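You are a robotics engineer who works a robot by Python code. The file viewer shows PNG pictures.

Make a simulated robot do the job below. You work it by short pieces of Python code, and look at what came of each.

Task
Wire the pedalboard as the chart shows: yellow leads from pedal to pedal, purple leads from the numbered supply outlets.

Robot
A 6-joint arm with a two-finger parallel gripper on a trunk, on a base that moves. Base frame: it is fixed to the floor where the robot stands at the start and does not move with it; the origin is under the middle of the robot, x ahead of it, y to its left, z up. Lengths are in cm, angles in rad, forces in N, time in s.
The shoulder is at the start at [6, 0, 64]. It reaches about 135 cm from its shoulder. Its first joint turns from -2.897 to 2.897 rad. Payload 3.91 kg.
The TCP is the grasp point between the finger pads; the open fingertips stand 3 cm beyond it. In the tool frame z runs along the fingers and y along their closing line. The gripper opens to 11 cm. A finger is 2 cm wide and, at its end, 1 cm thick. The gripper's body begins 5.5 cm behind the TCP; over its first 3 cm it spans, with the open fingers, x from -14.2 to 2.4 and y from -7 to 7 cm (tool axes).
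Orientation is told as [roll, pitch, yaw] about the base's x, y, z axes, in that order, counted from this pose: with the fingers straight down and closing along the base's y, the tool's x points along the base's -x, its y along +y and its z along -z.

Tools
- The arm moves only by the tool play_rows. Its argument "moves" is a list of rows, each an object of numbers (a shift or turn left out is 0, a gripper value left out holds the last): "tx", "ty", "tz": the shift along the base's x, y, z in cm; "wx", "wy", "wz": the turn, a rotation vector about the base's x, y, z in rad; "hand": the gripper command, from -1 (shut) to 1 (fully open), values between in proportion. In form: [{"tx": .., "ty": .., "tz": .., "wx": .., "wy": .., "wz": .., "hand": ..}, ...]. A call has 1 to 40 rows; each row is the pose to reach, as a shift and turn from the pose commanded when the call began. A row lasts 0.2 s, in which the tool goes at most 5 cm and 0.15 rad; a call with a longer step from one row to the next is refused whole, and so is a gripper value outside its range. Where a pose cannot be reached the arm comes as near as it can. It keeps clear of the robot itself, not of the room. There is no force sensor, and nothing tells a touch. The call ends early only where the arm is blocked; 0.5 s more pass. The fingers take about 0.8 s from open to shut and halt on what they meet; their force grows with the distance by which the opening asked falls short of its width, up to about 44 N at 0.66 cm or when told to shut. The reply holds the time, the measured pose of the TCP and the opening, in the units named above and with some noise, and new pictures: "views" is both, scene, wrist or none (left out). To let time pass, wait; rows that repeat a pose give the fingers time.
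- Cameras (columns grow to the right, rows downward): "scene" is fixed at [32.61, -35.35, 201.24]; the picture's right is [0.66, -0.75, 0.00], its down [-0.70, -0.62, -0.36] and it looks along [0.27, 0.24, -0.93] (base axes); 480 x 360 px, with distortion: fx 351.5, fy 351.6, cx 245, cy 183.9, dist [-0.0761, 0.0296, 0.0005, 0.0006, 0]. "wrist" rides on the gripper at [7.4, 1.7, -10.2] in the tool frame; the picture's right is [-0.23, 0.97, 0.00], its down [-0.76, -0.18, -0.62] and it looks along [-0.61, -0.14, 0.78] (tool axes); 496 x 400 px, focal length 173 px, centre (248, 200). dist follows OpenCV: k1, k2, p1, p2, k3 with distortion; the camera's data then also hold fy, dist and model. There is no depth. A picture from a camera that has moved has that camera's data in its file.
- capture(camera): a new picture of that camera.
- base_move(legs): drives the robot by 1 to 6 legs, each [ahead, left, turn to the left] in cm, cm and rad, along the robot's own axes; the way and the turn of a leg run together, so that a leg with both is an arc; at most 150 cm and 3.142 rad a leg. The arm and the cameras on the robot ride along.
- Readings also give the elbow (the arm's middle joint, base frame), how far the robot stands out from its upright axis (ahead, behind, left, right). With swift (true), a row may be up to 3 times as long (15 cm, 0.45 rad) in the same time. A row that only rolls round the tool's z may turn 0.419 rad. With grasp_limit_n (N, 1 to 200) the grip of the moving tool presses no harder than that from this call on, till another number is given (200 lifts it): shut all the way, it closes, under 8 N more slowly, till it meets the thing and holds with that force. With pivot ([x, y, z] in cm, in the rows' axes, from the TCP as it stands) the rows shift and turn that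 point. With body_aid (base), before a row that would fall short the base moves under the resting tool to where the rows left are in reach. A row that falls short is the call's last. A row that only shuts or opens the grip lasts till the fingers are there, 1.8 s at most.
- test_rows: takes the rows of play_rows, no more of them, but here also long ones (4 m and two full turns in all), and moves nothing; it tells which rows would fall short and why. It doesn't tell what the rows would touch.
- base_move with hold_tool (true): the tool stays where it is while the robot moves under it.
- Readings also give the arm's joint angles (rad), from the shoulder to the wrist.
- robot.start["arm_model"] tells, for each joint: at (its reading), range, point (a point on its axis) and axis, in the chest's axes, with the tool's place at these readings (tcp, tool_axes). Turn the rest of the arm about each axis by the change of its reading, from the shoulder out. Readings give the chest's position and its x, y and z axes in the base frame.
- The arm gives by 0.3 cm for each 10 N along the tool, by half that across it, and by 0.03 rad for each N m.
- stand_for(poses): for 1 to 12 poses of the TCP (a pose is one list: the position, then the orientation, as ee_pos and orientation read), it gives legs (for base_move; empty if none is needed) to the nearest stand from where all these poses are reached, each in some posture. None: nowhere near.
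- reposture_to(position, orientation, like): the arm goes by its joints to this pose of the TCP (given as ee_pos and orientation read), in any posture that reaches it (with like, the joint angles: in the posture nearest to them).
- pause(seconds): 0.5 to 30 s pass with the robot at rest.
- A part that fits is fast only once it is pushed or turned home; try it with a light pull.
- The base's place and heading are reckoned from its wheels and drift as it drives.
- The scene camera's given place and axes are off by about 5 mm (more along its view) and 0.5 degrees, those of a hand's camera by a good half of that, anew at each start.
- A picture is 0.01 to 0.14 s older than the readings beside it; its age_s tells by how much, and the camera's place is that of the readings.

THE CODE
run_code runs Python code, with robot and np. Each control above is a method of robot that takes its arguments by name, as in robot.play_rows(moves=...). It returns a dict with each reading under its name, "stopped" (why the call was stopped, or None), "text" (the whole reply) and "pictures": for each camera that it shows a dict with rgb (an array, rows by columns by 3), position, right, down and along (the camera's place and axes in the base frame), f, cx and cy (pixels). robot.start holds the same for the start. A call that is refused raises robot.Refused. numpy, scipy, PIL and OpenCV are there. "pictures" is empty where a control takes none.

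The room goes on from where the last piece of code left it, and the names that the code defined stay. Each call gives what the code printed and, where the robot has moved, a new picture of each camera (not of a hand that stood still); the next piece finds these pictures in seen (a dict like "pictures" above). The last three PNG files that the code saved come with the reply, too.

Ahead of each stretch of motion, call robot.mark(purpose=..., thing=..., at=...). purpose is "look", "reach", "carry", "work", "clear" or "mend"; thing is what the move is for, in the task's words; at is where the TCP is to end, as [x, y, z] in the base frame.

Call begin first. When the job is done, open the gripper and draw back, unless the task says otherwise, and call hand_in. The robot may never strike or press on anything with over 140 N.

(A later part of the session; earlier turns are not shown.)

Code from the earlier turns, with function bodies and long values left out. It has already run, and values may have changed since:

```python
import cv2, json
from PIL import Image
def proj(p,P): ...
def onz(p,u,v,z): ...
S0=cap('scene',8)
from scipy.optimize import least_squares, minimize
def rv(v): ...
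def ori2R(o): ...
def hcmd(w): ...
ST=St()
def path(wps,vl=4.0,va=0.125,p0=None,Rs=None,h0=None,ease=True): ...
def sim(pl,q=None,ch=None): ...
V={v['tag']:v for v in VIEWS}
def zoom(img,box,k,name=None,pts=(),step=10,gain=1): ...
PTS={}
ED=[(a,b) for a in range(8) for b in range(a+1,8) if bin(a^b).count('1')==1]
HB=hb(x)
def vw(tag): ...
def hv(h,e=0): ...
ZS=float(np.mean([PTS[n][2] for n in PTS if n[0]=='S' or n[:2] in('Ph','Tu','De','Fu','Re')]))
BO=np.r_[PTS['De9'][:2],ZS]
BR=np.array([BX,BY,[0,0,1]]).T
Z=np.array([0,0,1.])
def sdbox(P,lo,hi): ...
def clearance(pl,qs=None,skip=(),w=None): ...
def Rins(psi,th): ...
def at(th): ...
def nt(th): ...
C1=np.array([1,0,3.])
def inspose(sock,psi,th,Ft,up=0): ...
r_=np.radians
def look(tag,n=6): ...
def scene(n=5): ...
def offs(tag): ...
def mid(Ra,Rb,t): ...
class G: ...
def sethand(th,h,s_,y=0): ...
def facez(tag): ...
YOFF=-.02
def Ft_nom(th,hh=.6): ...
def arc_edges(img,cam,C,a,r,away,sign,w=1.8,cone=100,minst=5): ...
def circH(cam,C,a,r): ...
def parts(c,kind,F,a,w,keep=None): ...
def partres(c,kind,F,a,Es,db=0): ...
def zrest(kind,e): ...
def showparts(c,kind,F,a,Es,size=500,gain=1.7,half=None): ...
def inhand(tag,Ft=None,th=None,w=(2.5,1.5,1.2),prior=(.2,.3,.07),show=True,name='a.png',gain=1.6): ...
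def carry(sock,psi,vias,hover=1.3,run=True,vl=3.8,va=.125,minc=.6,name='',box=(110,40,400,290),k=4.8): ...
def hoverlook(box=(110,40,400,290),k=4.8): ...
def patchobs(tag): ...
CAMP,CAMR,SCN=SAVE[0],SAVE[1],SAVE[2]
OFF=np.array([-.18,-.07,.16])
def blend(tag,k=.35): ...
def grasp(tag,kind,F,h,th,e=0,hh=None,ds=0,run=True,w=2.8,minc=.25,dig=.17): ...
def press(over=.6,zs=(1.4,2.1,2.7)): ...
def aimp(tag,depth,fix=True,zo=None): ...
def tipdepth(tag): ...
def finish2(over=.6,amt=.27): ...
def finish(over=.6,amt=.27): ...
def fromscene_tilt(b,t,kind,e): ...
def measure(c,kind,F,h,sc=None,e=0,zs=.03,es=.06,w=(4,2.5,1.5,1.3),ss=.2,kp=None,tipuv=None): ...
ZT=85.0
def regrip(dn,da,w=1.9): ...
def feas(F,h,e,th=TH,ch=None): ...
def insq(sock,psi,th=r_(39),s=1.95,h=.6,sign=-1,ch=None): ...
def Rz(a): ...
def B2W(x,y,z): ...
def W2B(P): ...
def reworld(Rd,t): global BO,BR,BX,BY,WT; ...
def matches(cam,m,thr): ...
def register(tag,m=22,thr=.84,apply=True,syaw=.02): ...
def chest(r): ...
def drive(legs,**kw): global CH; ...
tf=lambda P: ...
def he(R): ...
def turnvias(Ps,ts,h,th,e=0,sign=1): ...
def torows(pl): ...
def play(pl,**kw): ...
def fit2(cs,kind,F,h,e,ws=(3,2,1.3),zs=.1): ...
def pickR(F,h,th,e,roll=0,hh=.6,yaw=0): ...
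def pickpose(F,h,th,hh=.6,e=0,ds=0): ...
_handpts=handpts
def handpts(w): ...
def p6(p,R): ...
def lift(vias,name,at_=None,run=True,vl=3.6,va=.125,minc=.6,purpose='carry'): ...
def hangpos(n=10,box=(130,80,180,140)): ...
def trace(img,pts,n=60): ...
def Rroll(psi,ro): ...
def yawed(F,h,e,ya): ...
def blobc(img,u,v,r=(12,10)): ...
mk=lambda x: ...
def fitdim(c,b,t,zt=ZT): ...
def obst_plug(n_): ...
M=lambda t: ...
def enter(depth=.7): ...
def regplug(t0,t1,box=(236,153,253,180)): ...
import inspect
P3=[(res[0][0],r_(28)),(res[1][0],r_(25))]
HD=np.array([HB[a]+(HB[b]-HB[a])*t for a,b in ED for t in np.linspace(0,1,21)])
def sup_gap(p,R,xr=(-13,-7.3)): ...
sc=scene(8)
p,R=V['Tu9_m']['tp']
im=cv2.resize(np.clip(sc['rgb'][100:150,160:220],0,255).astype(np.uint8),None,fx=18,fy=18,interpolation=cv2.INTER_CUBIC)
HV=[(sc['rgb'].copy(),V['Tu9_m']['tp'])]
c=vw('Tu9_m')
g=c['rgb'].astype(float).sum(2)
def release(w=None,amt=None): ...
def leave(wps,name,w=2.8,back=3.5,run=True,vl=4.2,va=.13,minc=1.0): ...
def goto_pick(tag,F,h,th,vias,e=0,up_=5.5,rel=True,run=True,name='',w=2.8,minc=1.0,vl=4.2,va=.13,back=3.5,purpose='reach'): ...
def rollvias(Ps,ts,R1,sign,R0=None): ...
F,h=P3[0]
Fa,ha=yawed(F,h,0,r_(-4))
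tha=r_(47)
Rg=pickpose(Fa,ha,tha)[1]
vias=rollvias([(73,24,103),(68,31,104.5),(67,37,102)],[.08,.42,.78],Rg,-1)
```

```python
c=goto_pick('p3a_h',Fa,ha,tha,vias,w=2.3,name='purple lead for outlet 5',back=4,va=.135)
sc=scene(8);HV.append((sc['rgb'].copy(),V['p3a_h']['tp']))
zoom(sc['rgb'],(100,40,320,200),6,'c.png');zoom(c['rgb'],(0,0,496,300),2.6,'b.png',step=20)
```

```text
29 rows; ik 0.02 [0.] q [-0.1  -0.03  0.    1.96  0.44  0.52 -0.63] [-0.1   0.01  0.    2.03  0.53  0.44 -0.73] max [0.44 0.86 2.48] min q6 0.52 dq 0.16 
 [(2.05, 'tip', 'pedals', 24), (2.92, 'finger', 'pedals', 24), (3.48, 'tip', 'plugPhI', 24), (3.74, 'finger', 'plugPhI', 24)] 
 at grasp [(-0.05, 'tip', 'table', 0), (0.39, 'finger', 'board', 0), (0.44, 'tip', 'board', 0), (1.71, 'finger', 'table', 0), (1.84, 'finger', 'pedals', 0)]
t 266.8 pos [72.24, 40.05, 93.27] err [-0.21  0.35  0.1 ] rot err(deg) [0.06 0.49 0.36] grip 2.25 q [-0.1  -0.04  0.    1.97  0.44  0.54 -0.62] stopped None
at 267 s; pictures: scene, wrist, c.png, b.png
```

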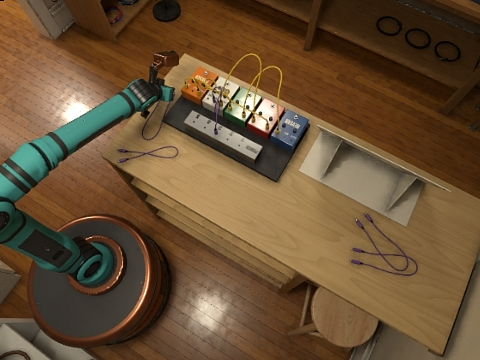

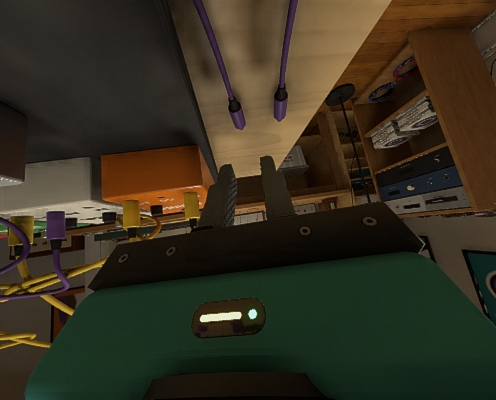

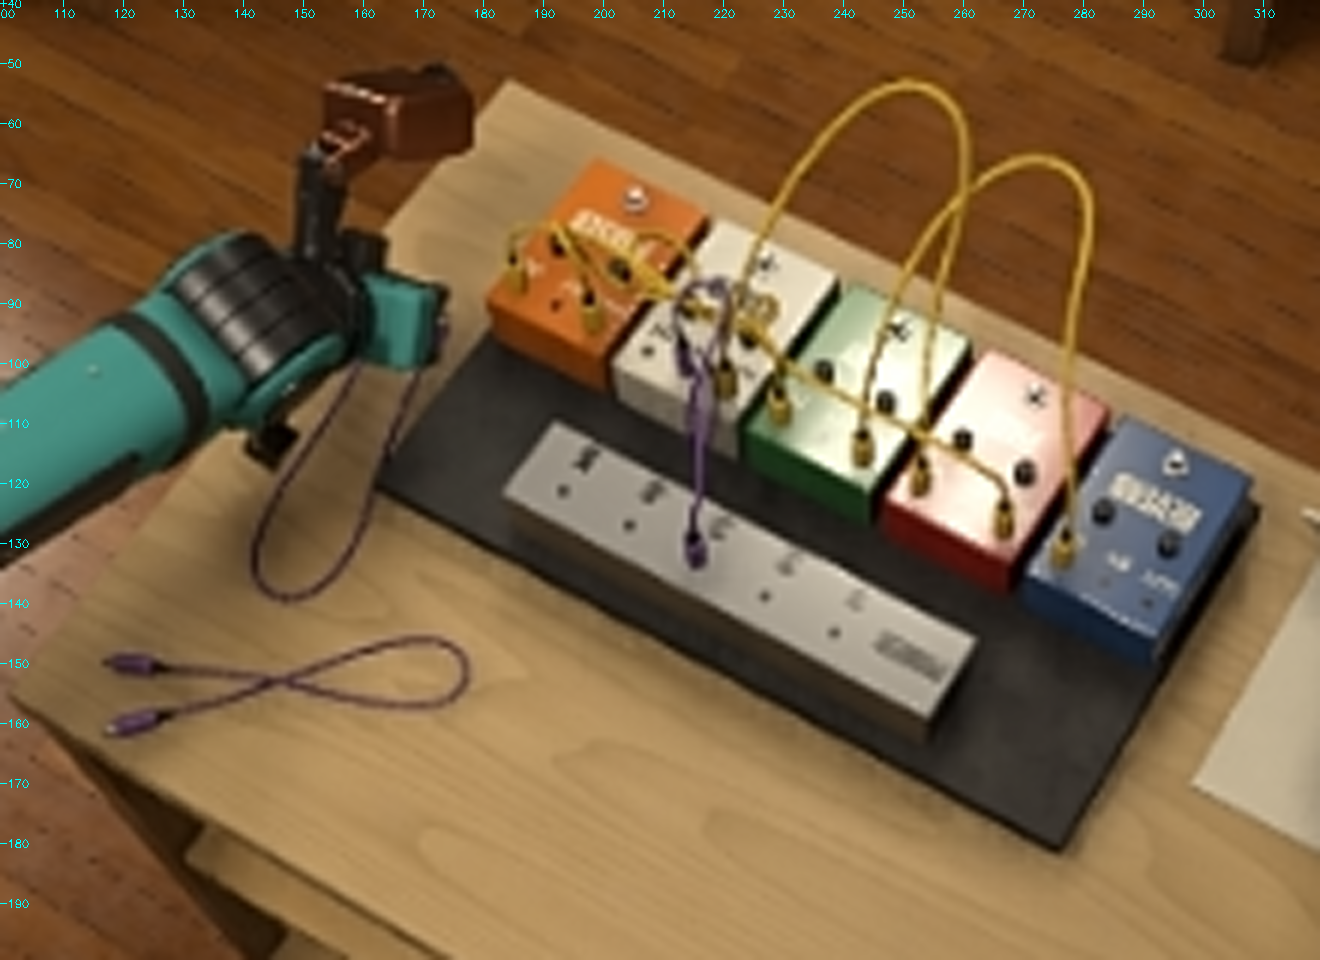

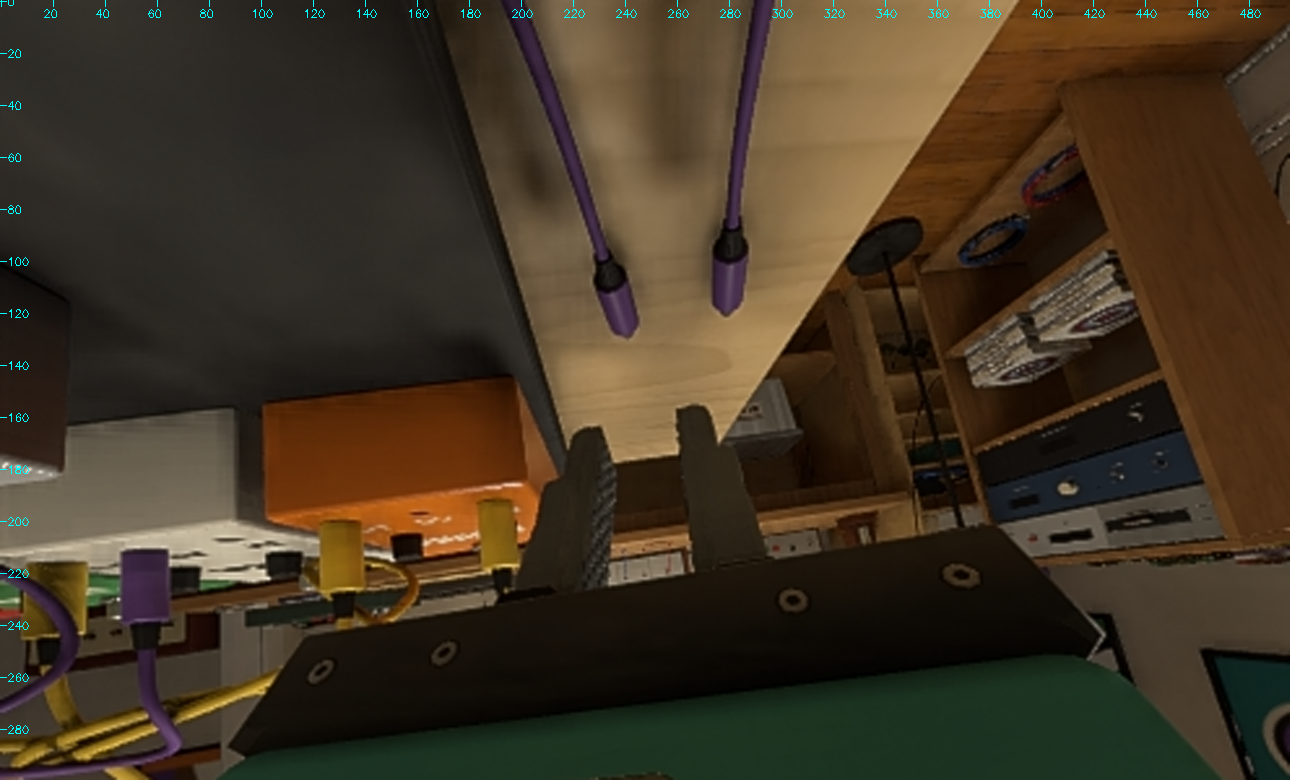

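```python
c=vw('p3a_h');print(offs('p3a_h'))
F,h,e=measure(c,'p',P3[0][0],P3[0][1],ss=.15)
Fb,hb,eb=fit2([c,vw('Tu9_m')],'p',P3[1][0],P3[1][1],0,zs=.03)
F1,h1,e1=measure(c,'p',P3[0][0],P3[0][1],ss=.15)
for v in(60,100,140):
    g=c['rgb'].astype(float).sum(2)[v];u=150+np.argmax(np.diff(g[150:215]))+.5;print(v,u,W2B(onz(c,u,v,ZT)))
```

```text
(array([-0.21,  0.34,  0.14]), array([0.  , 0.01, 0.01]))
fit F [75.5  41.35 85.69] heading 23.4 elev 3.1 over rest 0.01 along shift 0.03 [69, 0, 15] []
F [73.99 45.   85.63] board [-2.75 32.36 85.63] heading 22.0 elev 2.0 over rest -0.01 [70, 65]
fit F [75.5  41.35 85.69] heading 23.4 elev 3.1 over rest 0.01 along shift 0.03 [69, 0, 15] []
60 184.5 [-8.15 24.93 85.  ]
100 196.5 [-4.77 24.94 85.  ]
140 208.5 [ 1.59 24.95 85.  ]
at 267 s; pictures: a.png
```

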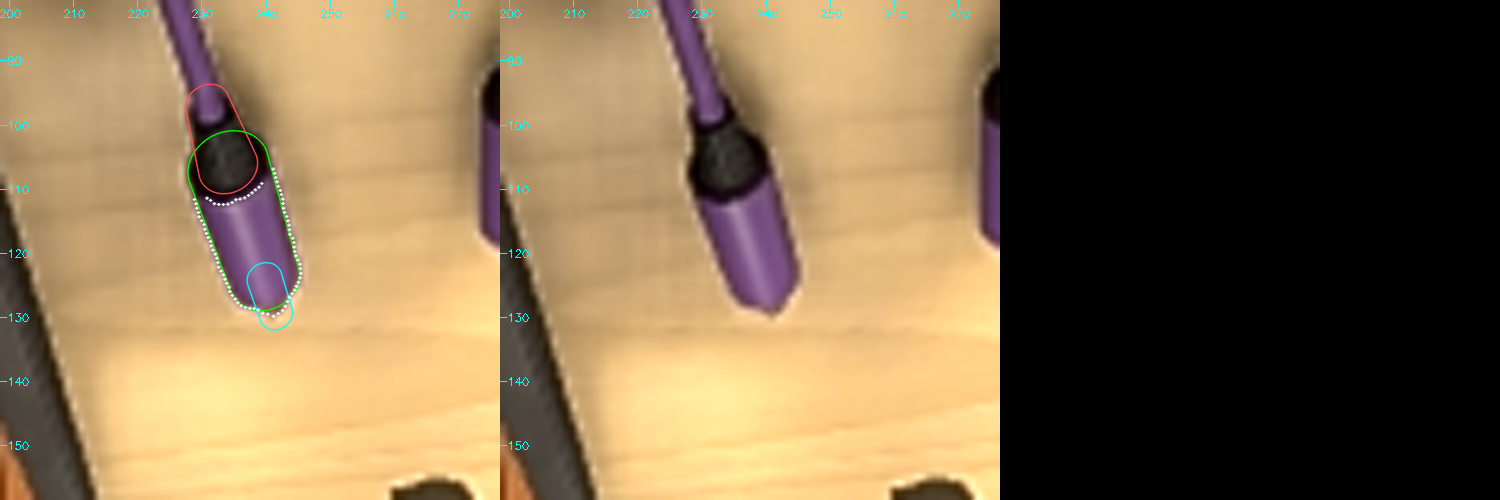

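```python
Fa=np.array([F1[0],F1[1],ZT+.56])
c=grasp('p3a_h','p',Fa,h1,tha,0,w=2.3,dig=.2,minc=.15,ds=.05)
zoom(c['rgb'],(170,90,330,230),7,'b.png',step=10)
```

```text
h 0.76 offset [-0.21  0.34  0.14] [(-0.2, 'tip', 'table', 3), (0.24, 'finger', 'board', 3), (0.67, 'tip', 'board', 3), (1.56, 'finger', 'table', 3), (2.1, 'finger', 'pedals', 2)]
t 268.4 pos [72.68, 39.83, 87.79] err [-0.11  0.09  0.25] rot err(deg) [0.09 0.01 0.35] grip 1.03 q [-0.1  -0.    0.    2.03  0.52  0.43 -0.71] stopped None
actual-cmd [-0.1   0.09  0.32]
p3a_hc in hand: theta 45.3 h 0.691 s 1.471 tip [-1.21 -0.02  4.21] [30, 14, 12]
at 268 s; pictures: scene, wrist, a.png, b.png
```

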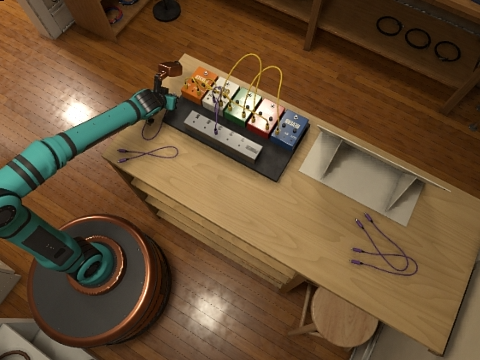

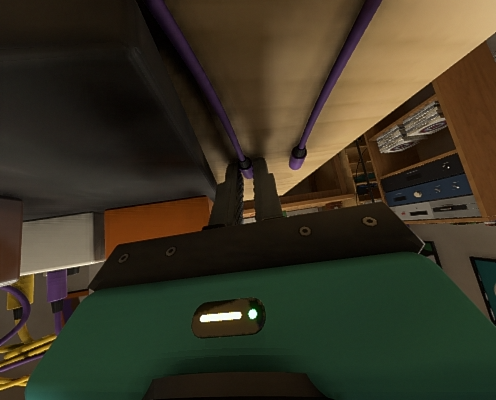

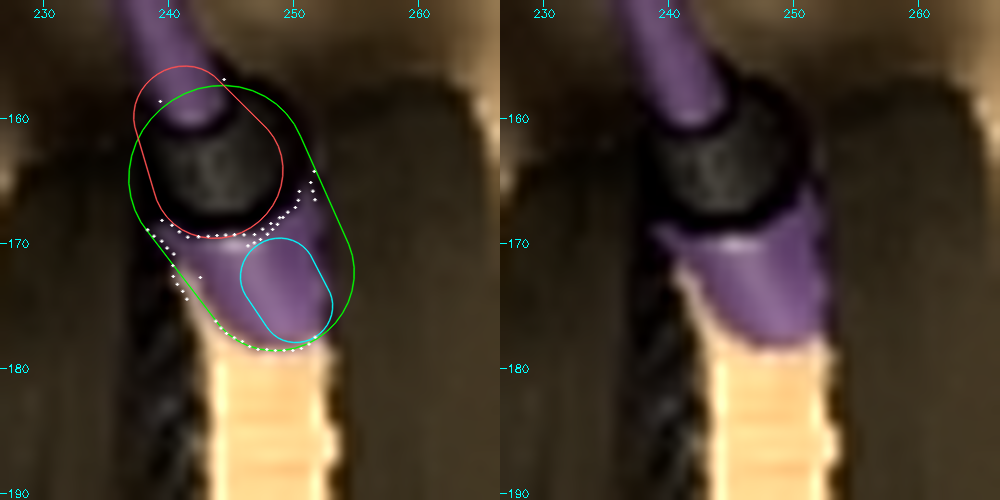

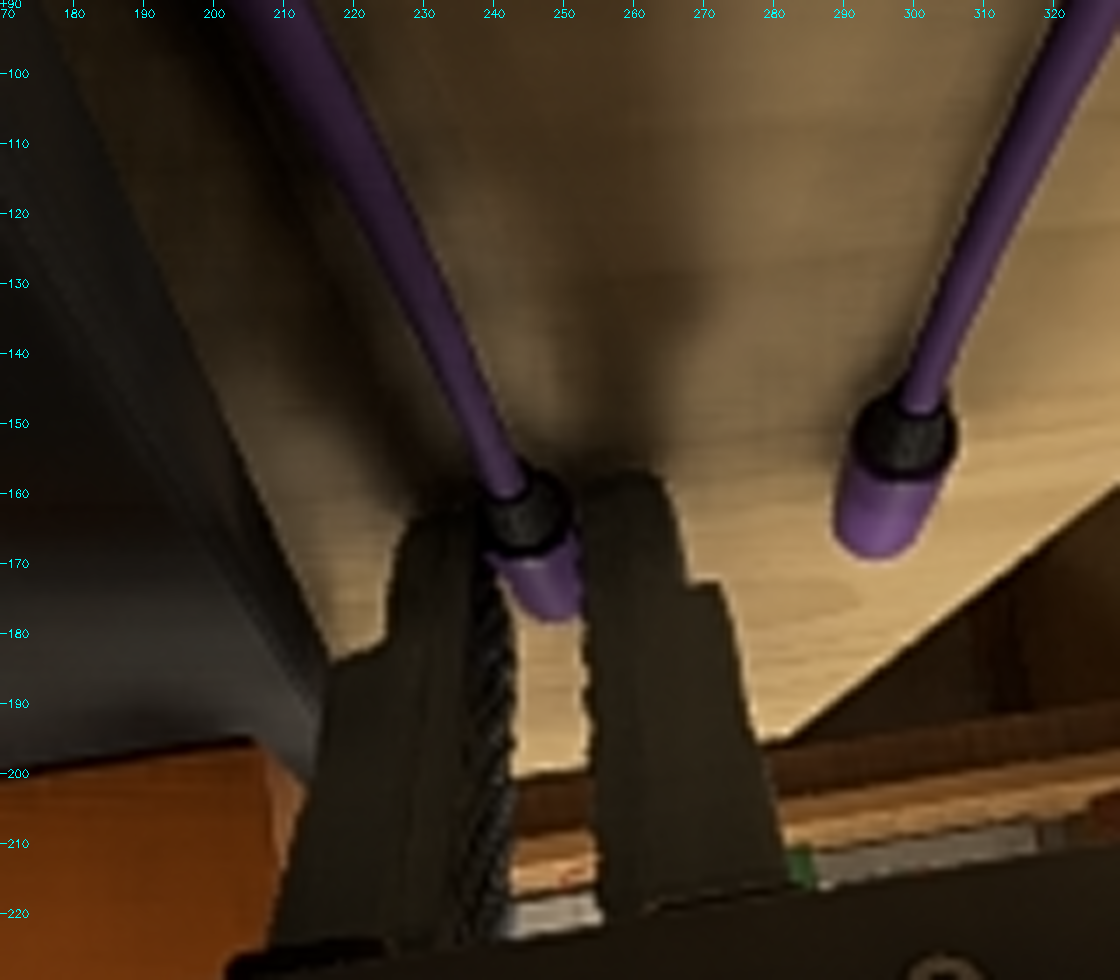

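```python
p,R=V['p3a_hc']['tp'];Fg=R.T@(Fa-p);ag=R.T@hv(h1);tg=np.arctan2(-ag[0],ag[2]);dd=Fg-C1
print('geom: th',np.degrees(tg).round(1),'h',dd@nt(tg),'s',dd@at(tg),'y',Fg[1])
for hh,ss in((.45,1.9),(.55,1.8)):
    F_,t_,_=inhand('p3a_hc',C1+hh*nt(tg)+ss*at(tg),tg,w=(1.8,1.5,1.3),prior=(.15,.2,.03),gain=2)
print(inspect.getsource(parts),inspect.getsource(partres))
```

```text
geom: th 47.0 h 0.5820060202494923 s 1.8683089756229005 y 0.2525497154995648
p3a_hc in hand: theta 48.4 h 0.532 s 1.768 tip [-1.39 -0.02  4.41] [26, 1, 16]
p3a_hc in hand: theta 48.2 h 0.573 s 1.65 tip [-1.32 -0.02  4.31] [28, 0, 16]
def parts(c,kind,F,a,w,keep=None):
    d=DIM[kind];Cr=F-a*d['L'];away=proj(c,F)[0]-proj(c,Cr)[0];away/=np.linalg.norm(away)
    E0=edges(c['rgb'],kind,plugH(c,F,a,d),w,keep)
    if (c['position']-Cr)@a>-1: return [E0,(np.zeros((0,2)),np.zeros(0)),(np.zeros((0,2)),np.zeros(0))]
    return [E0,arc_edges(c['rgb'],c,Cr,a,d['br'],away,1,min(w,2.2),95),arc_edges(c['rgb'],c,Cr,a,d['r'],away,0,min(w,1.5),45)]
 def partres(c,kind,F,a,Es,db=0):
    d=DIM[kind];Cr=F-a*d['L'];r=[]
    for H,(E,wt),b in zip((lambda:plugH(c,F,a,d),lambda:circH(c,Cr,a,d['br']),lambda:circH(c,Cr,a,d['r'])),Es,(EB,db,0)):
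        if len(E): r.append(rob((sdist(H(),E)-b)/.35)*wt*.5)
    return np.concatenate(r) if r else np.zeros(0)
at 268 s; pictures: a.png
```

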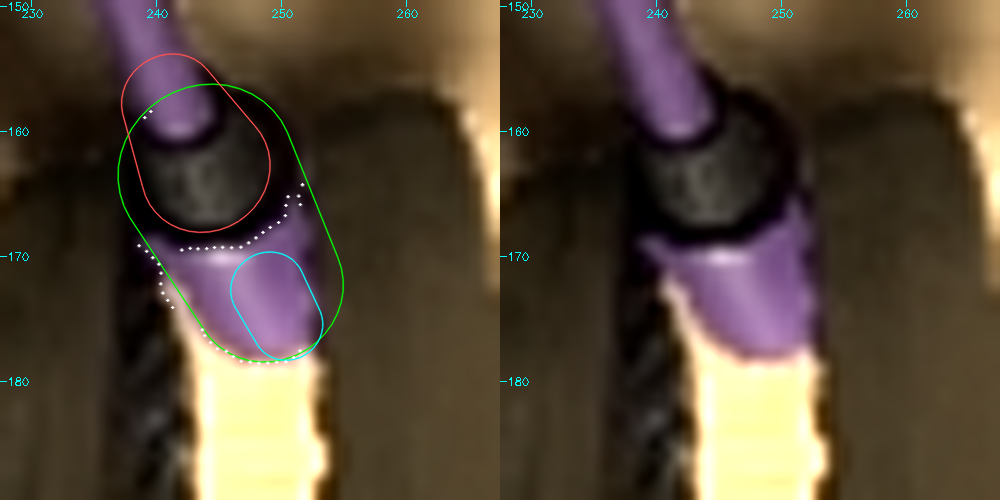

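```python
sethand(48,.53,1.8,YOFF)
sc=scene(8);HV.append((sc['rgb'].copy(),V['p3a_hc']['tp']))
try:
    r0=robot.start;HV0=(S0['rgb'],(np.array(r0['ee_pos']),ori2R(r0['orientation'])));print(r0['ee_pos'],r0['orientation'])
except Exception as ex: print(ex)
def hview(rgb,tp,boxes,K=14,half=24):
    p,R=tp;u=proj(SCN,p+R@np.array([-11.5,-2,-9.]))[0];x0,y0=int(u[0])-half,int(u[1])-half
    im=cv2.resize(np.clip(rgb[y0:y0+2*half,x0:x0+2*half].astype(float)*1.5,0,255).astype(np.uint8),None,fx=K,fy=K,interpolation=cv2.INTER_CUBIC)
    for B,col in boxes:
        for a,b in ED:
            U=(proj(SCN,[p+R@B[a],p+R@B[b]])-[x0,y0]+.5)*K;cv2.line(im,tuple(U[0].astype(int)),tuple(U[1].astype(int)),col,1)
    d=R.T@(p+R@np.array([-11.5,-2,-9.])-SCN['position']);print('view dir in tool',(d/np.linalg.norm(d)).round(2),'px',x0,y0)
    return im
ims=[hview(r,t,[(HB,(0,255,0))]) for r,t in HV]
try: ims.append(hview(*HV0,[(HB,(0,255,0))]))
except Exception as ex: print(ex)
while len(ims)<4: ims.append(ims[0]*0)
Image.fromarray(np.vstack([np.hstack(ims[:2]),np.hstack(ims[2:4])])).save('a.png')
```

```text
[42.94, 37.13, 115.58] [-0.001, 0.001, -0.001]
view dir in tool [-0.21 -0.35  0.91] px 163 105
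view dir in tool [0.1  0.39 0.92] px 140 34
view dir in tool [0.13 0.38 0.92] px 144 45
view dir in tool [-0.21  0.66  0.72] px 83 46
at 268 s; pictures: a.png
```

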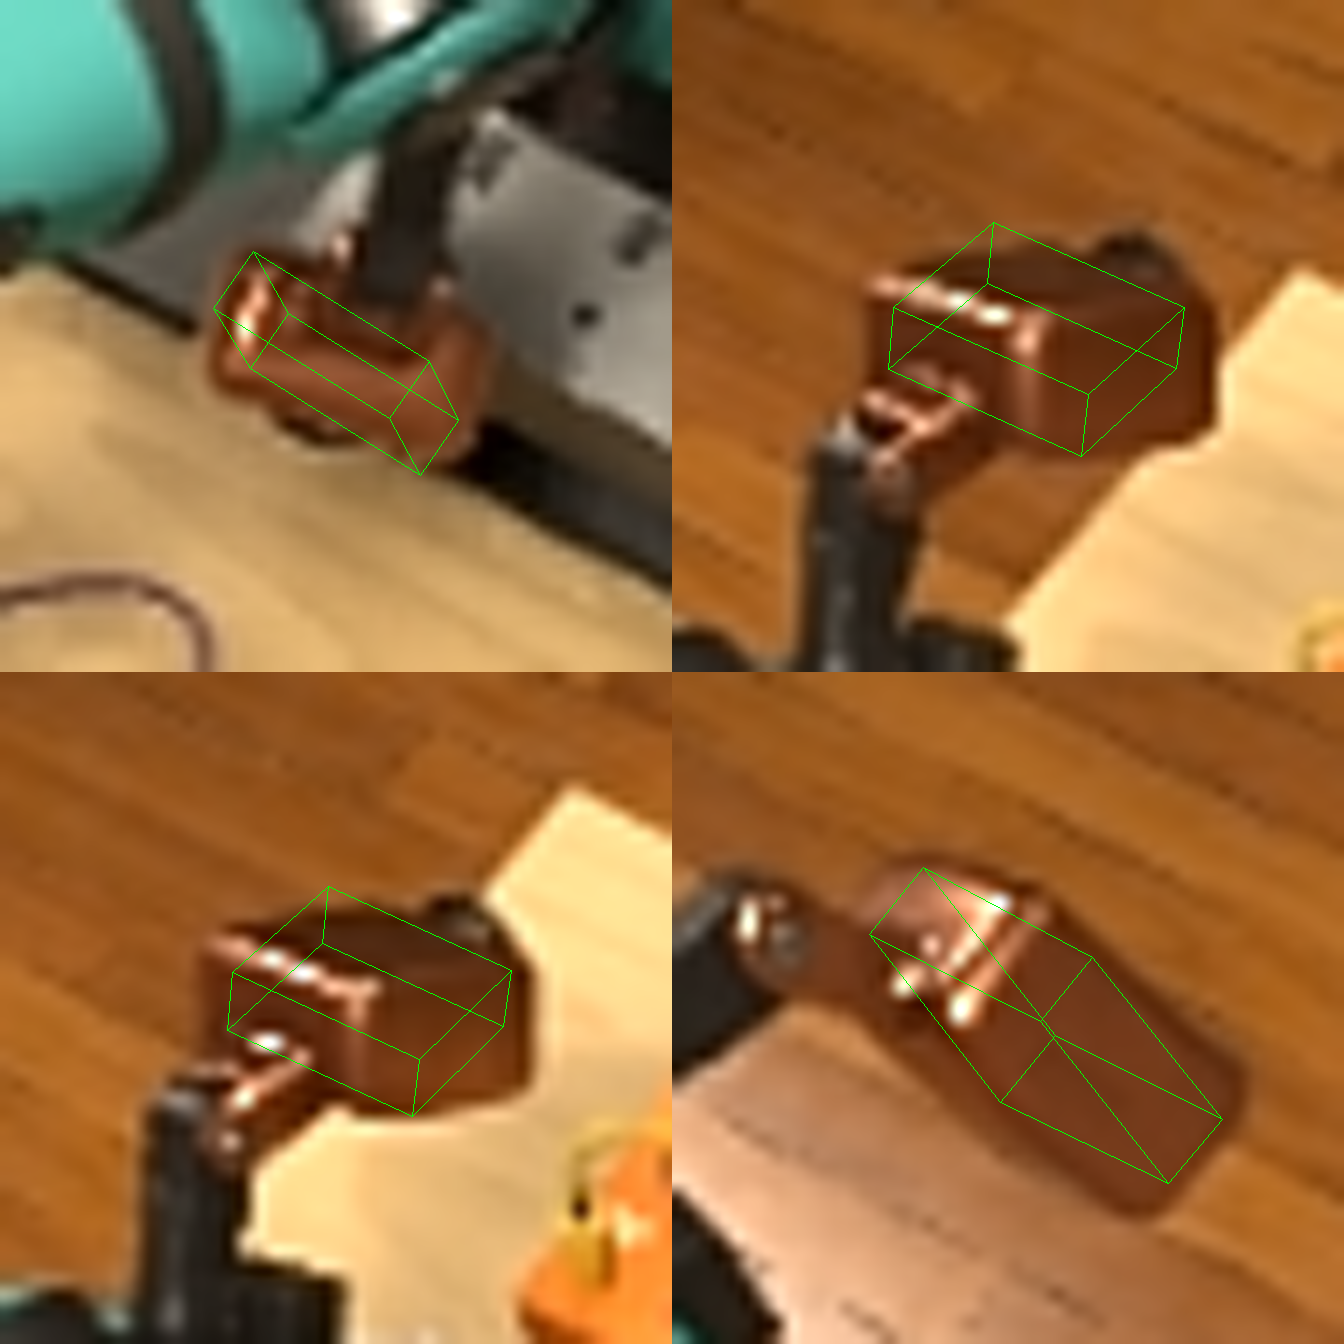

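```python
OL=[np.array([(208,340),(213,295),(235,252),(262,250),(465,305),(490,340),(480,420),(455,458),(430,470),(380,455),(235,395),(212,372)]),
np.array([(865,300),(868,278),(950,255),(1030,240),(1190,275),(1218,310),(1220,400),(1210,430),(1120,458),(1050,462),(865,380)])-[672,0],
np.array([(203,945),(220,928),(300,912),(380,900),(500,925),(530,965),(538,1020),(532,1085),(470,1108),(400,1120),(350,1115),(203,1030)])-[0,672],
np.array([(850,905),(900,852),(950,850),(1030,885),(1070,920),(1240,1065),(1250,1100),(1190,1190),(1145,1222),(1110,1205),(900,1050)])-[672,672]]
ORG=[(163,105),(140,34),(144,45),(83,46)];VW=HV[:3]+[HV0]
OLp=[o/14-.5+g for o,g in zip(OL,ORG)]
SG=np.array([[i,j,k] for i in(-1,1) for j in(-1,1) for k in(-1,1)])
def boxp(x,g=0): return x[:3]+(SG*(np.abs(x[6:9])+g))@rv(x[3:6]).T
def resb(x):
    r=[]
    for i,((rgb,(p,R)),U) in enumerate(zip(VW,OLp)):
        P=p+boxp(x)@R.T;H=cv2.convexHull((proj(SCN,P)+x[9+2*i:11+2*i]).astype(np.float32)*100);k=351.5/((P.mean(0)-SCN['position'])@SCN['along'])
        r+=[-cv2.pointPolygonTest(H,(float(u[0]*100),float(u[1]*100)),True)/100-.45*k for u in U]
    return np.r_[np.array(r)/.3,x[9:]/.4,(x[2]+9)/1.0]
best=[]
rng=np.random.default_rng(0)
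for t in range(12):
    x0=np.r_[-11.5,-2,-9,rng.normal(0,.4,3),1.2,2.2,2.2,np.zeros(8)]
    s=least_squares(resb,x0,diff_step=1e-3,x_scale=1,jac='3-point') if 0 else least_squares(lambda y:resb(y-10),x0+10,diff_step=3e-4)
    best.append((s.cost,s.x-10))
best.sort(key=lambda t:t[0])
for cst,x in best[:4]:
    B=boxp(x);print(round(cst,1),x[:3].round(2),np.degrees(x[3:6]).round(),(np.abs(x[6:9])*2+.9).round(2),'x',(B[:,0].min()-.45).round(2),(B[:,0].max()+.45).round(2),'y',(B[:,1].min()-.45).round(2),(B[:,1].max()+.45).round(2),'z',(B[:,2].min()-.45).round(2),(B[:,2].max()+.45).round(2))
x=best[0][1];ims=[hview(r,t,[(boxp(x),(0,255,0))]) for r,t in VW]
Image.fromarray(np.vstack([np.hstack(ims[:2]),np.hstack(ims[2:4])])).save('a.png')
```

```text
31.1 [-11.69  -2.1   -8.56] [-72.  -8. -12.] [3.69 5.78 6.5 ] x -14.12 -9.27 y -6.05 1.86 z -12.43 -4.68
31.1 [-11.69  -2.1   -8.56] [ 18. -13.  -3.] [3.69 6.5  5.78] x -14.12 -9.27 y -6.05 1.86 z -12.44 -4.69
31.1 [-11.7   -2.1   -8.56] [ 18. -13.  -3.] [3.69 6.5  5.78] x -14.12 -9.27 y -6.05 1.86 z -12.43 -4.68
31.1 [-11.69  -2.1   -8.56] [ 18. -13.  -3.] [3.69 6.5  5.78] x -14.12 -9.27 y -6.05 1.86 z -12.43 -4.68
view dir in tool [-0.21 -0.35  0.91] px 163 105
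view dir in tool [0.1  0.39 0.92] px 140 34
view dir in tool [0.13 0.38 0.92] px 144 45
view dir in tool [-0.21  0.66  0.72] px 83 46
at 268 s; pictures: a.png
```

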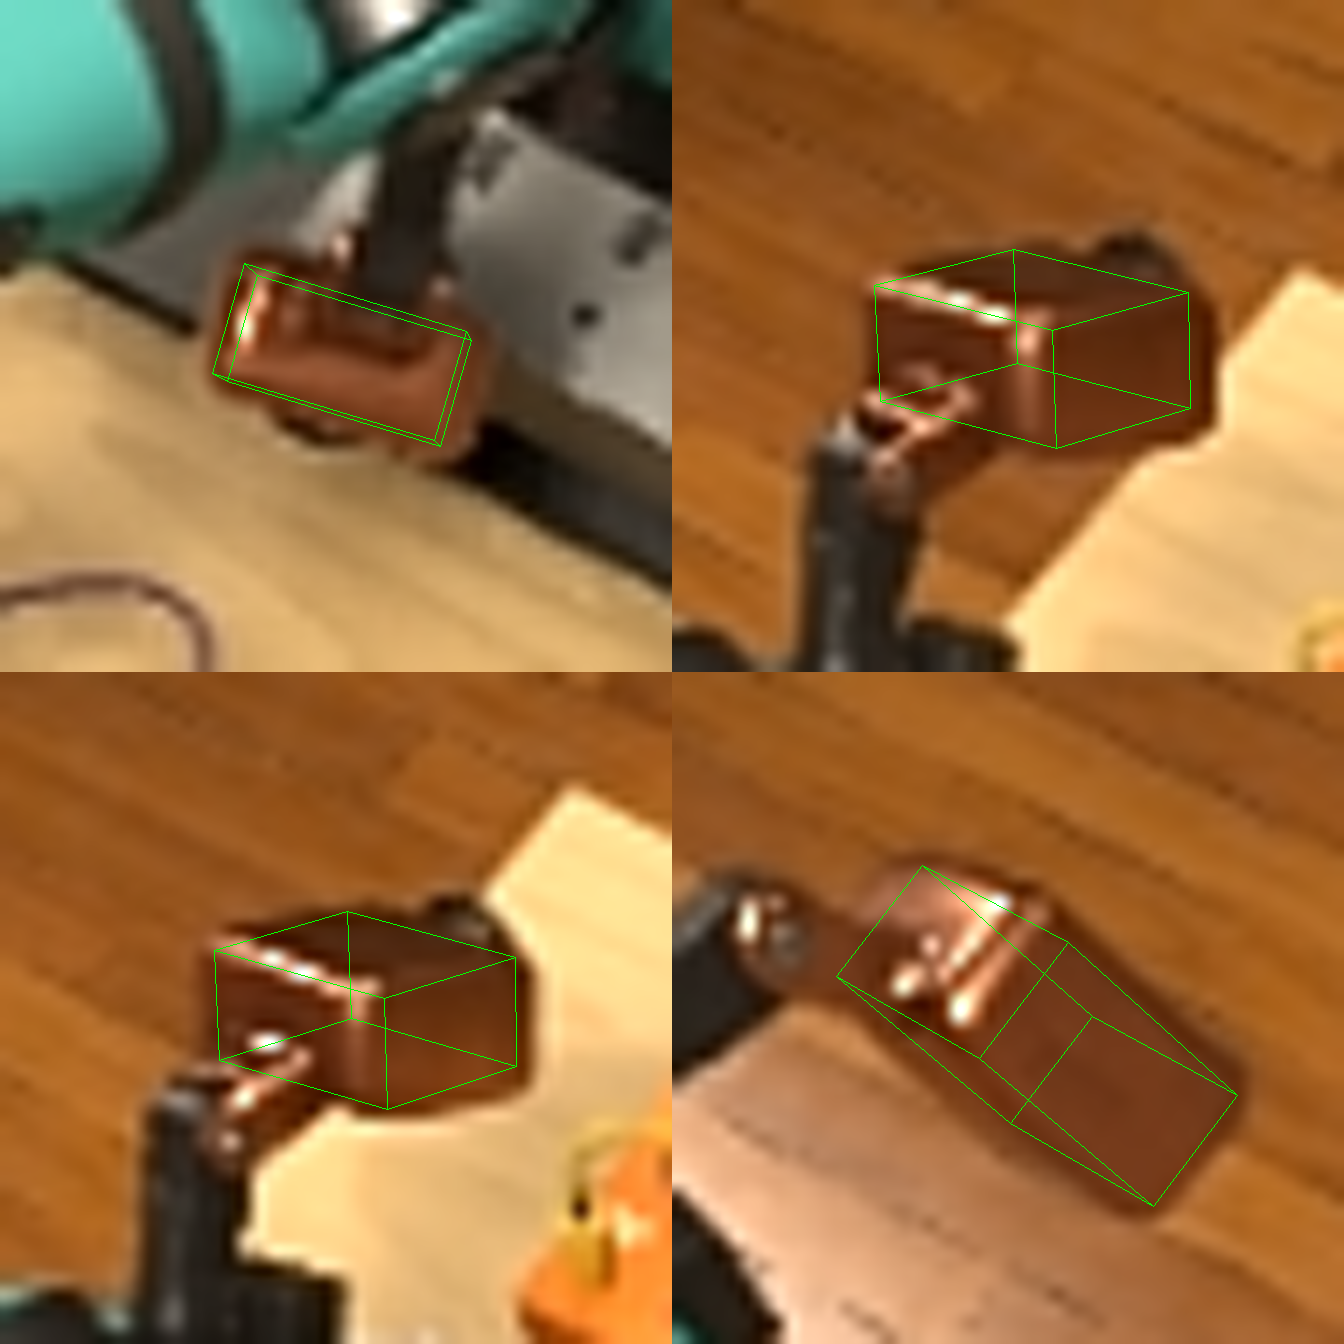

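```python
HX=best[1][1][:9].copy();HXR=rv(HX[3:6])
def hous_sd(P):  # tool-frame points -> signed distance
    q=np.abs((P-HX[:3])@HXR)-np.abs(HX[6:9]);return np.linalg.norm(np.maximum(q,0),axis=1)+np.minimum(q.max(1),0)-.45
SUP=np.array([B2W(x,y,ZS-z) for x,z in((-13,0),(-13,1),(-13,2),(-12,0),(-11,0),(-10,0)) for y in np.arange(-14.85,14.9,.33)]+[B2W(x,y,ZS-z) for x in np.arange(-13,-7.2,.5) for y in(-14.85,14.85) for z in(0,1,2)])
def hgap(p,R,plugs=()):
    d=hous_sd((SUP-p)@R);i=d.argmin();o=[round(float(d[i]),2),W2B(SUP[i]).round(1).tolist()]
    for n in plugs: o+=[n]+[round(float(hous_sd((np.array([PTS[n]+Z*z for z in zz])-p)@R).min()-r),2) for zz,r in(((0,1,2,2.42),.555),((3.5,),.3),((5,6,7),.2))]
    return o
for t in V:
    if t.endswith(('_k',)) or t.startswith('DeO'):
        p,R=V[t]['tp'];o,r=offs(t);a,e=he(R);print(t,'beta',round(a-10.9,1),'th',round(e,1),np.degrees(r).round(2),hgap(p,R))
for th in(34,38,42):
  for be in(-10,-5,0,5,10,15,20,25):
    Ft=C1+.55*nt(r_(th))+1.85*at(r_(th));p,R=inspose('De9',r_(be+10.9),r_(th),Ft,0);print('De9',th,be,hgap(p,R,('S3','S4')),[c[:3] for c in clearance([(p,R,hcmd(1.5))]) if c[2].startswith('plug')][:2])
```

```text
y3a_k beta 2.0 th 41.7 [-0.08 -0.69 -0.29] [0.68, [-13.0, -14.8, 91.3]]
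DeO_i beta 6.1 th 45.8 [-0.03  0.25  0.05] [1.99, [-13.0, -4.3, 91.3]]
DeO_j beta 6.1 th 45.5 [-0.1   0.4  -0.01] [0.64, [-13.0, -4.3, 91.3]]
DeO_k beta 5.8 th 42.6 [-0.61  3.27 -0.02] [0.11, [-13.0, -4.3, 91.3]]
DeO_m beta 5.7 th 42.9 [-0.57  3.03 -0.07] [0.08, [-13.0, -4.3, 91.3]]
DeO_o beta 6.2 th 40.1 [-0.15 -0.2  -0.09] [0.7, [-13.0, -4.3, 91.3]]
DeO_p beta 6.3 th 40.1 [-0.32 -0.33 -0.17] [0.04, [-13.0, -4.3, 91.3]]
DeO_q beta 6.3 th 40.1 [-0.33 -0.31 -0.17] [0.03, [-13.0, -4.3, 91.3]]
DeO_r beta 6.3 th 39.4 [-0.51  0.36 -0.18] [0.11, [-13.0, -4.3, 91.3]]
FuI_k beta 3.2 th 39.0 [ 0.19 -0.92  0.  ] [0.47, [-13.0, -7.6, 91.3]]
TuO_k beta 12.4 th 40.2 [ 0.26 -0.37  0.06] [0.14, [-13.0, 4.0, 91.3]]
FuO_k beta 1.5 th 38.9 [-0.09 -0.54  0.01] [0.26, [-13.0, -12.9, 91.3]]
PhI_k beta -3.4 th 44.5 [-0.05 -0.66 -0.41] [7.57, [-13.0, 14.8, 91.3]]
DeI_k beta 13.0 th 40.2 [-0.29 -0.41 -0.15] [0.18, [-13.0, 0.0, 91.3]]
PhO_k beta -3.5 th 51.0 [-0.11 -0.31 -0.15] [2.17, [-13.0, 14.8, 90.3]]
S3_k beta -1.0 th 46.4 [-0.44 -0.8  -0.31] [11.15, [-13.0, 2.6, 90.3]]
Tu9_k beta 6.3 th 37.5 [-0.45 -1.28 -0.06] [0.83, [-13.0, 8.6, 91.3]]
De9 34 -10 [1.59, [-13.0, 2.6, 91.3], 'S3', 1.59, 2.22, 2.86, 'S4', 1.69, 1.92, 2.51] [(0.51, 'finger', 'plugDeI'), (0.51, 'tip', 'plugDeO')]
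De9 34 -5 [1.66, [-13.0, 1.3, 91.3], 'S3', 1.77, 2.35, 3.0, 'S4', 2.38, 2.55, 3.04] [(0.54, 'tip', 'plugDeI'), (0.57, 'tip', 'plugDeO')]
De9 34 0 [1.69, [-13.0, 0.3, 91.3], 'S3', 2.1, 2.57, 3.21, 'S4', 3.16, 3.32, 3.76] [(0.55, 'tip', 'plugDeI'), (0.55, 'tip', 'plugDeO')]
De9 34 5 [1.67, [-13.0, -1.0, 91.3], 'S3', 2.5, 2.89, 3.51, 'S4', 4.1, 4.28, 4.65] [(0.54, 'tip', 'plugDeO'), (0.57, 'tip', 'plugDeI')]
De9 34 10 [1.62, [-13.0, -2.3, 91.3], 'S3', 2.99, 3.31, 3.88, 'S4', 5.15, 5.34, 5.66] [(0.5, 'tip', 'plugDeI'), (0.51, 'finger', 'plugDeO')]
De9 34 15 [1.53, [-13.0, -3.6, 91.3], 'S3', 3.57, 3.83, 4.32, 'S4', 6.24, 6.44, 6.74] [(0.44, 'finger', 'plugDeO'), (0.46, 'tip', 'plugDeI')]
De9 34 20 [1.39, [-13.0, -4.9, 91.3], 'S3', 4.21, 4.43, 4.83, 'S4', 7.36, 7.57, 7.84] [(0.38, 'tip', 'plugDeO'), (0.43, 'finger', 'plugDeO')]
De9 34 25 [1.19, [-13.0, -6.3, 91.3], 'S3', 4.91, 5.11, 5.44, 'S4', 8.49, 8.71, 8.95] [(0.29, 'tip', 'plugDeO'), (0.47, 'finger', 'plugDeO')]
De9 38 -10 [0.66, [-13.0, 2.6, 91.3], 'S3', 1.56, 2.64, 3.38, 'S4', 1.67, 2.32, 3.06] [(0.47, 'finger', 'plugDeI'), (0.51, 'tip', 'plugDeO')]
De9 38 -5 [0.77, [-13.0, 1.3, 91.3], 'S3', 1.75, 2.78, 3.52, 'S4', 2.35, 2.85, 3.59] [(0.54, 'tip', 'plugDeI'), (0.58, 'tip', 'plugDeO')]
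De9 38 0 [0.81, [-13.0, 0.3, 91.3], 'S3', 2.1, 3.0, 3.74, 'S4', 3.13, 3.57, 4.3] [(0.55, 'tip', 'plugDeI'), (0.55, 'tip', 'plugDeO')]
De9 38 5 [0.78, [-13.0, -1.0, 91.3], 'S3', 2.54, 3.29, 4.03, 'S4', 4.09, 4.49, 5.14] [(0.54, 'tip', 'plugDeO'), (0.57, 'tip', 'plugDeI')]
De9 38 10 [0.71, [-13.0, -2.3, 91.3], 'S3', 3.02, 3.65, 4.39, 'S4', 5.14, 5.52, 6.09] [(0.47, 'finger', 'plugDeO'), (0.5, 'tip', 'plugDeI')]
De9 38 15 [0.59, [-13.0, -3.3, 91.3], 'S3', 3.58, 4.11, 4.82, 'S4', 6.24, 6.61, 7.11] [(0.37, 'finger', 'plugDeO'), (0.46, 'tip', 'plugDeI')]
De9 38 20 [0.43, [-13.0, -4.6, 91.3], 'S3', 4.21, 4.66, 5.31, 'S4', 7.37, 7.72, 8.17] [(0.32, 'finger', 'plugDeO'), (0.38, 'tip', 'plugDeO')]
De9 38 25 [0.21, [-13.0, -5.9, 91.3], 'S3', 4.92, 5.31, 5.89, 'S4', 8.51, 8.84, 9.25] [(0.3, 'tip', 'plugDeO'), (0.34, 'finger', 'plugDeO')]
De9 42 -10 [0.02, [-13.0, 2.6, 91.3], 'S3', 1.46, 3.12, 3.95, 'S4', 1.64, 2.83, 3.66] [(0.45, 'finger', 'plugDeI'), (0.51, 'tip', 'plugDeO')]
De9 42 -5 [0.2, [-13.0, 1.3, 91.3], 'S3', 1.66, 3.26, 4.09, 'S4', 2.33, 3.33, 4.18] [(0.54, 'tip', 'plugDeI'), (0.58, 'tip', 'plugDeO')]
De9 42 0 [0.27, [-13.0, 0.3, 91.3], 'S3', 2.02, 3.47, 4.3, 'S4', 3.12, 3.99, 4.88] [(0.55, 'tip', 'plugDeI'), (0.56, 'tip', 'plugDeO')]
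De9 42 5 [0.23, [-13.0, -1.0, 91.3], 'S3', 2.47, 3.75, 4.58, 'S4', 4.08, 4.85, 5.7] [(0.54, 'tip', 'plugDeO'), (0.57, 'tip', 'plugDeI')]
De9 42 10 [0.12, [-13.0, -2.3, 91.3], 'S3', 2.98, 4.1, 4.93, 'S4', 5.13, 5.82, 6.59] [(0.45, 'finger', 'plugDeO'), (0.5, 'tip', 'plugDeI')]
De9 42 15 [-0.14, [-13.0, -3.3, 91.3], 'S3', 3.55, 4.52, 5.35, 'S4', 6.23, 6.86, 7.55] [(0.32, 'finger', 'plugDeO'), (0.46, 'tip', 'plugDeI')]
De9 42 20 [-0.38, [-13.0, -4.3, 91.3], 'S3', 4.19, 5.02, 5.83, 'S4', 7.36, 7.94, 8.56] [(0.23, 'finger', 'plugDeO'), (0.38, 'tip', 'plugDeO')]
De9 42 25 [-0.63, [-13.0, -5.6, 91.3], 'S3', 4.9, 5.61, 6.39, 'S4', 8.5, 9.04, 9.6] [(0.2, 'finger', 'plugDeO'), (0.33, 'tip', 'plugDeO')]
at 268 s; pictures: none, as the robot has not moved
```

```python
HB=boxp(HX)
_hp0=_handpts
def _handpts(w):
    P,N=_hp0(w);k=N!='housing';E=np.array([[*(HB[a]+(HB[b]-HB[a])*t),.45] for a,b in ED for t in np.linspace(0,1,7)])
    return np.vstack([P[k],E]),np.r_[N[k],['housing']*len(E)]
psi=r_(17);Rh=Rins(psi,G.th)
vias=rollvias([(74.8,41,89),(72.5,38.5,95.5),(70.5,32,99),(69.7,25.5,98)],[.0,.2,.58,.92],Rh,+1)
carry('S5',psi,vias,hover=1.2,run=False,name='purple lead into supply outlet 5',va=.135,minc=.5)
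```

```text
roll 184.0 swing 7.0
27 rows; ik 0.02 [0.] q [ 0.22 -0.13  0.    2.03  0.71  0.6   2.17] [ 0.22 -0.13  0.    2.06  0.75  0.57  2.12] max [0.71 0.65 2.17] dq 0.15 
 [(2.43, 'tip', 'supply', 25), (2.98, 'tip', 'pedals', 0), (3.88, 'finger', 'pedals', 0), (4.01, 'tip', 'board', 0)] plug (1.17, 'supply') 
 seated [(0.33, 'tip', 'supply', 0), (1.97, 'finger', 'supply', 0), (2.71, 'housing', 'table', 0), (5.33, 'tip', 'board', 0), (6.26, 'finger', 'plugS3', 0)]
at 268 s; pictures: scene, wrist
```

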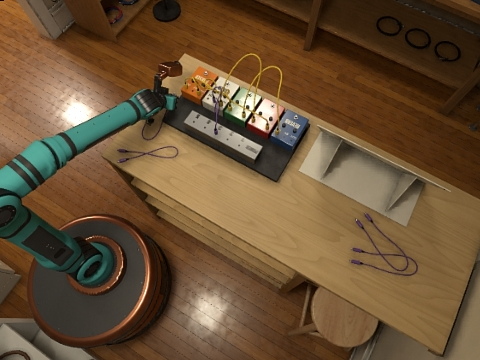

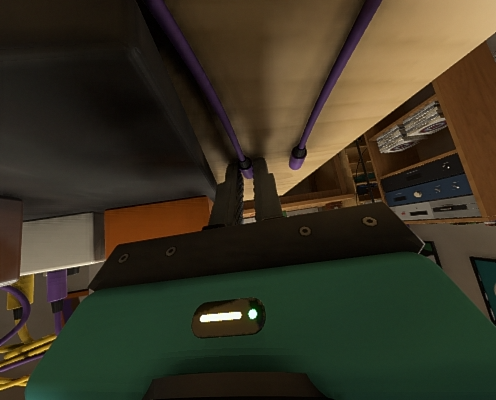

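```python
carry('S5',psi,vias,hover=1.2,name='purple lead into supply outlet 5',va=.135,minc=.5,box=(100,40,320,200),k=6)
```

```text
27 rows; ik 0.02 [0.] q [ 0.22 -0.13  0.    2.03  0.71  0.6   2.17] [ 0.22 -0.13  0.    2.06  0.75  0.57  2.12] max [0.71 0.65 2.17] dq 0.15 
 [(2.43, 'tip', 'supply', 25), (2.98, 'tip', 'pedals', 0), (3.88, 'finger', 'pedals', 0), (4.01, 'tip', 'board', 0)] plug (1.17, 'supply') 
 seated [(0.33, 'tip', 'supply', 0), (1.97, 'finger', 'supply', 0), (2.71, 'housing', 'table', 0), (5.33, 'tip', 'board', 0), (6.26, 'finger', 'plugS3', 0)]
t 274.4 pos [67.49, 22.57, 96.75] err [-0.16  0.21  0.25] rot err(deg) [-0.58 -0.32 -0.27] grip 1.02 q [ 0.21 -0.14  0.    2.03  0.69  0.58  2.18] stopped None
loc S5_i 13 pts, median err 0.18 corr [ 0.1   0.06 -0.08] [-0.08 -0.03  0.03] actual-cmd [-0.13  0.26  0.2 ] [-0.69 -0.34 -0.25]
S5_i in hand: theta 47.4 h 0.521 s 1.705 tip [-1.31 -0.02  4.41] [59, 22, 16]
at 274 s; pictures: scene, wrist, a.png, b.png, c.png
```

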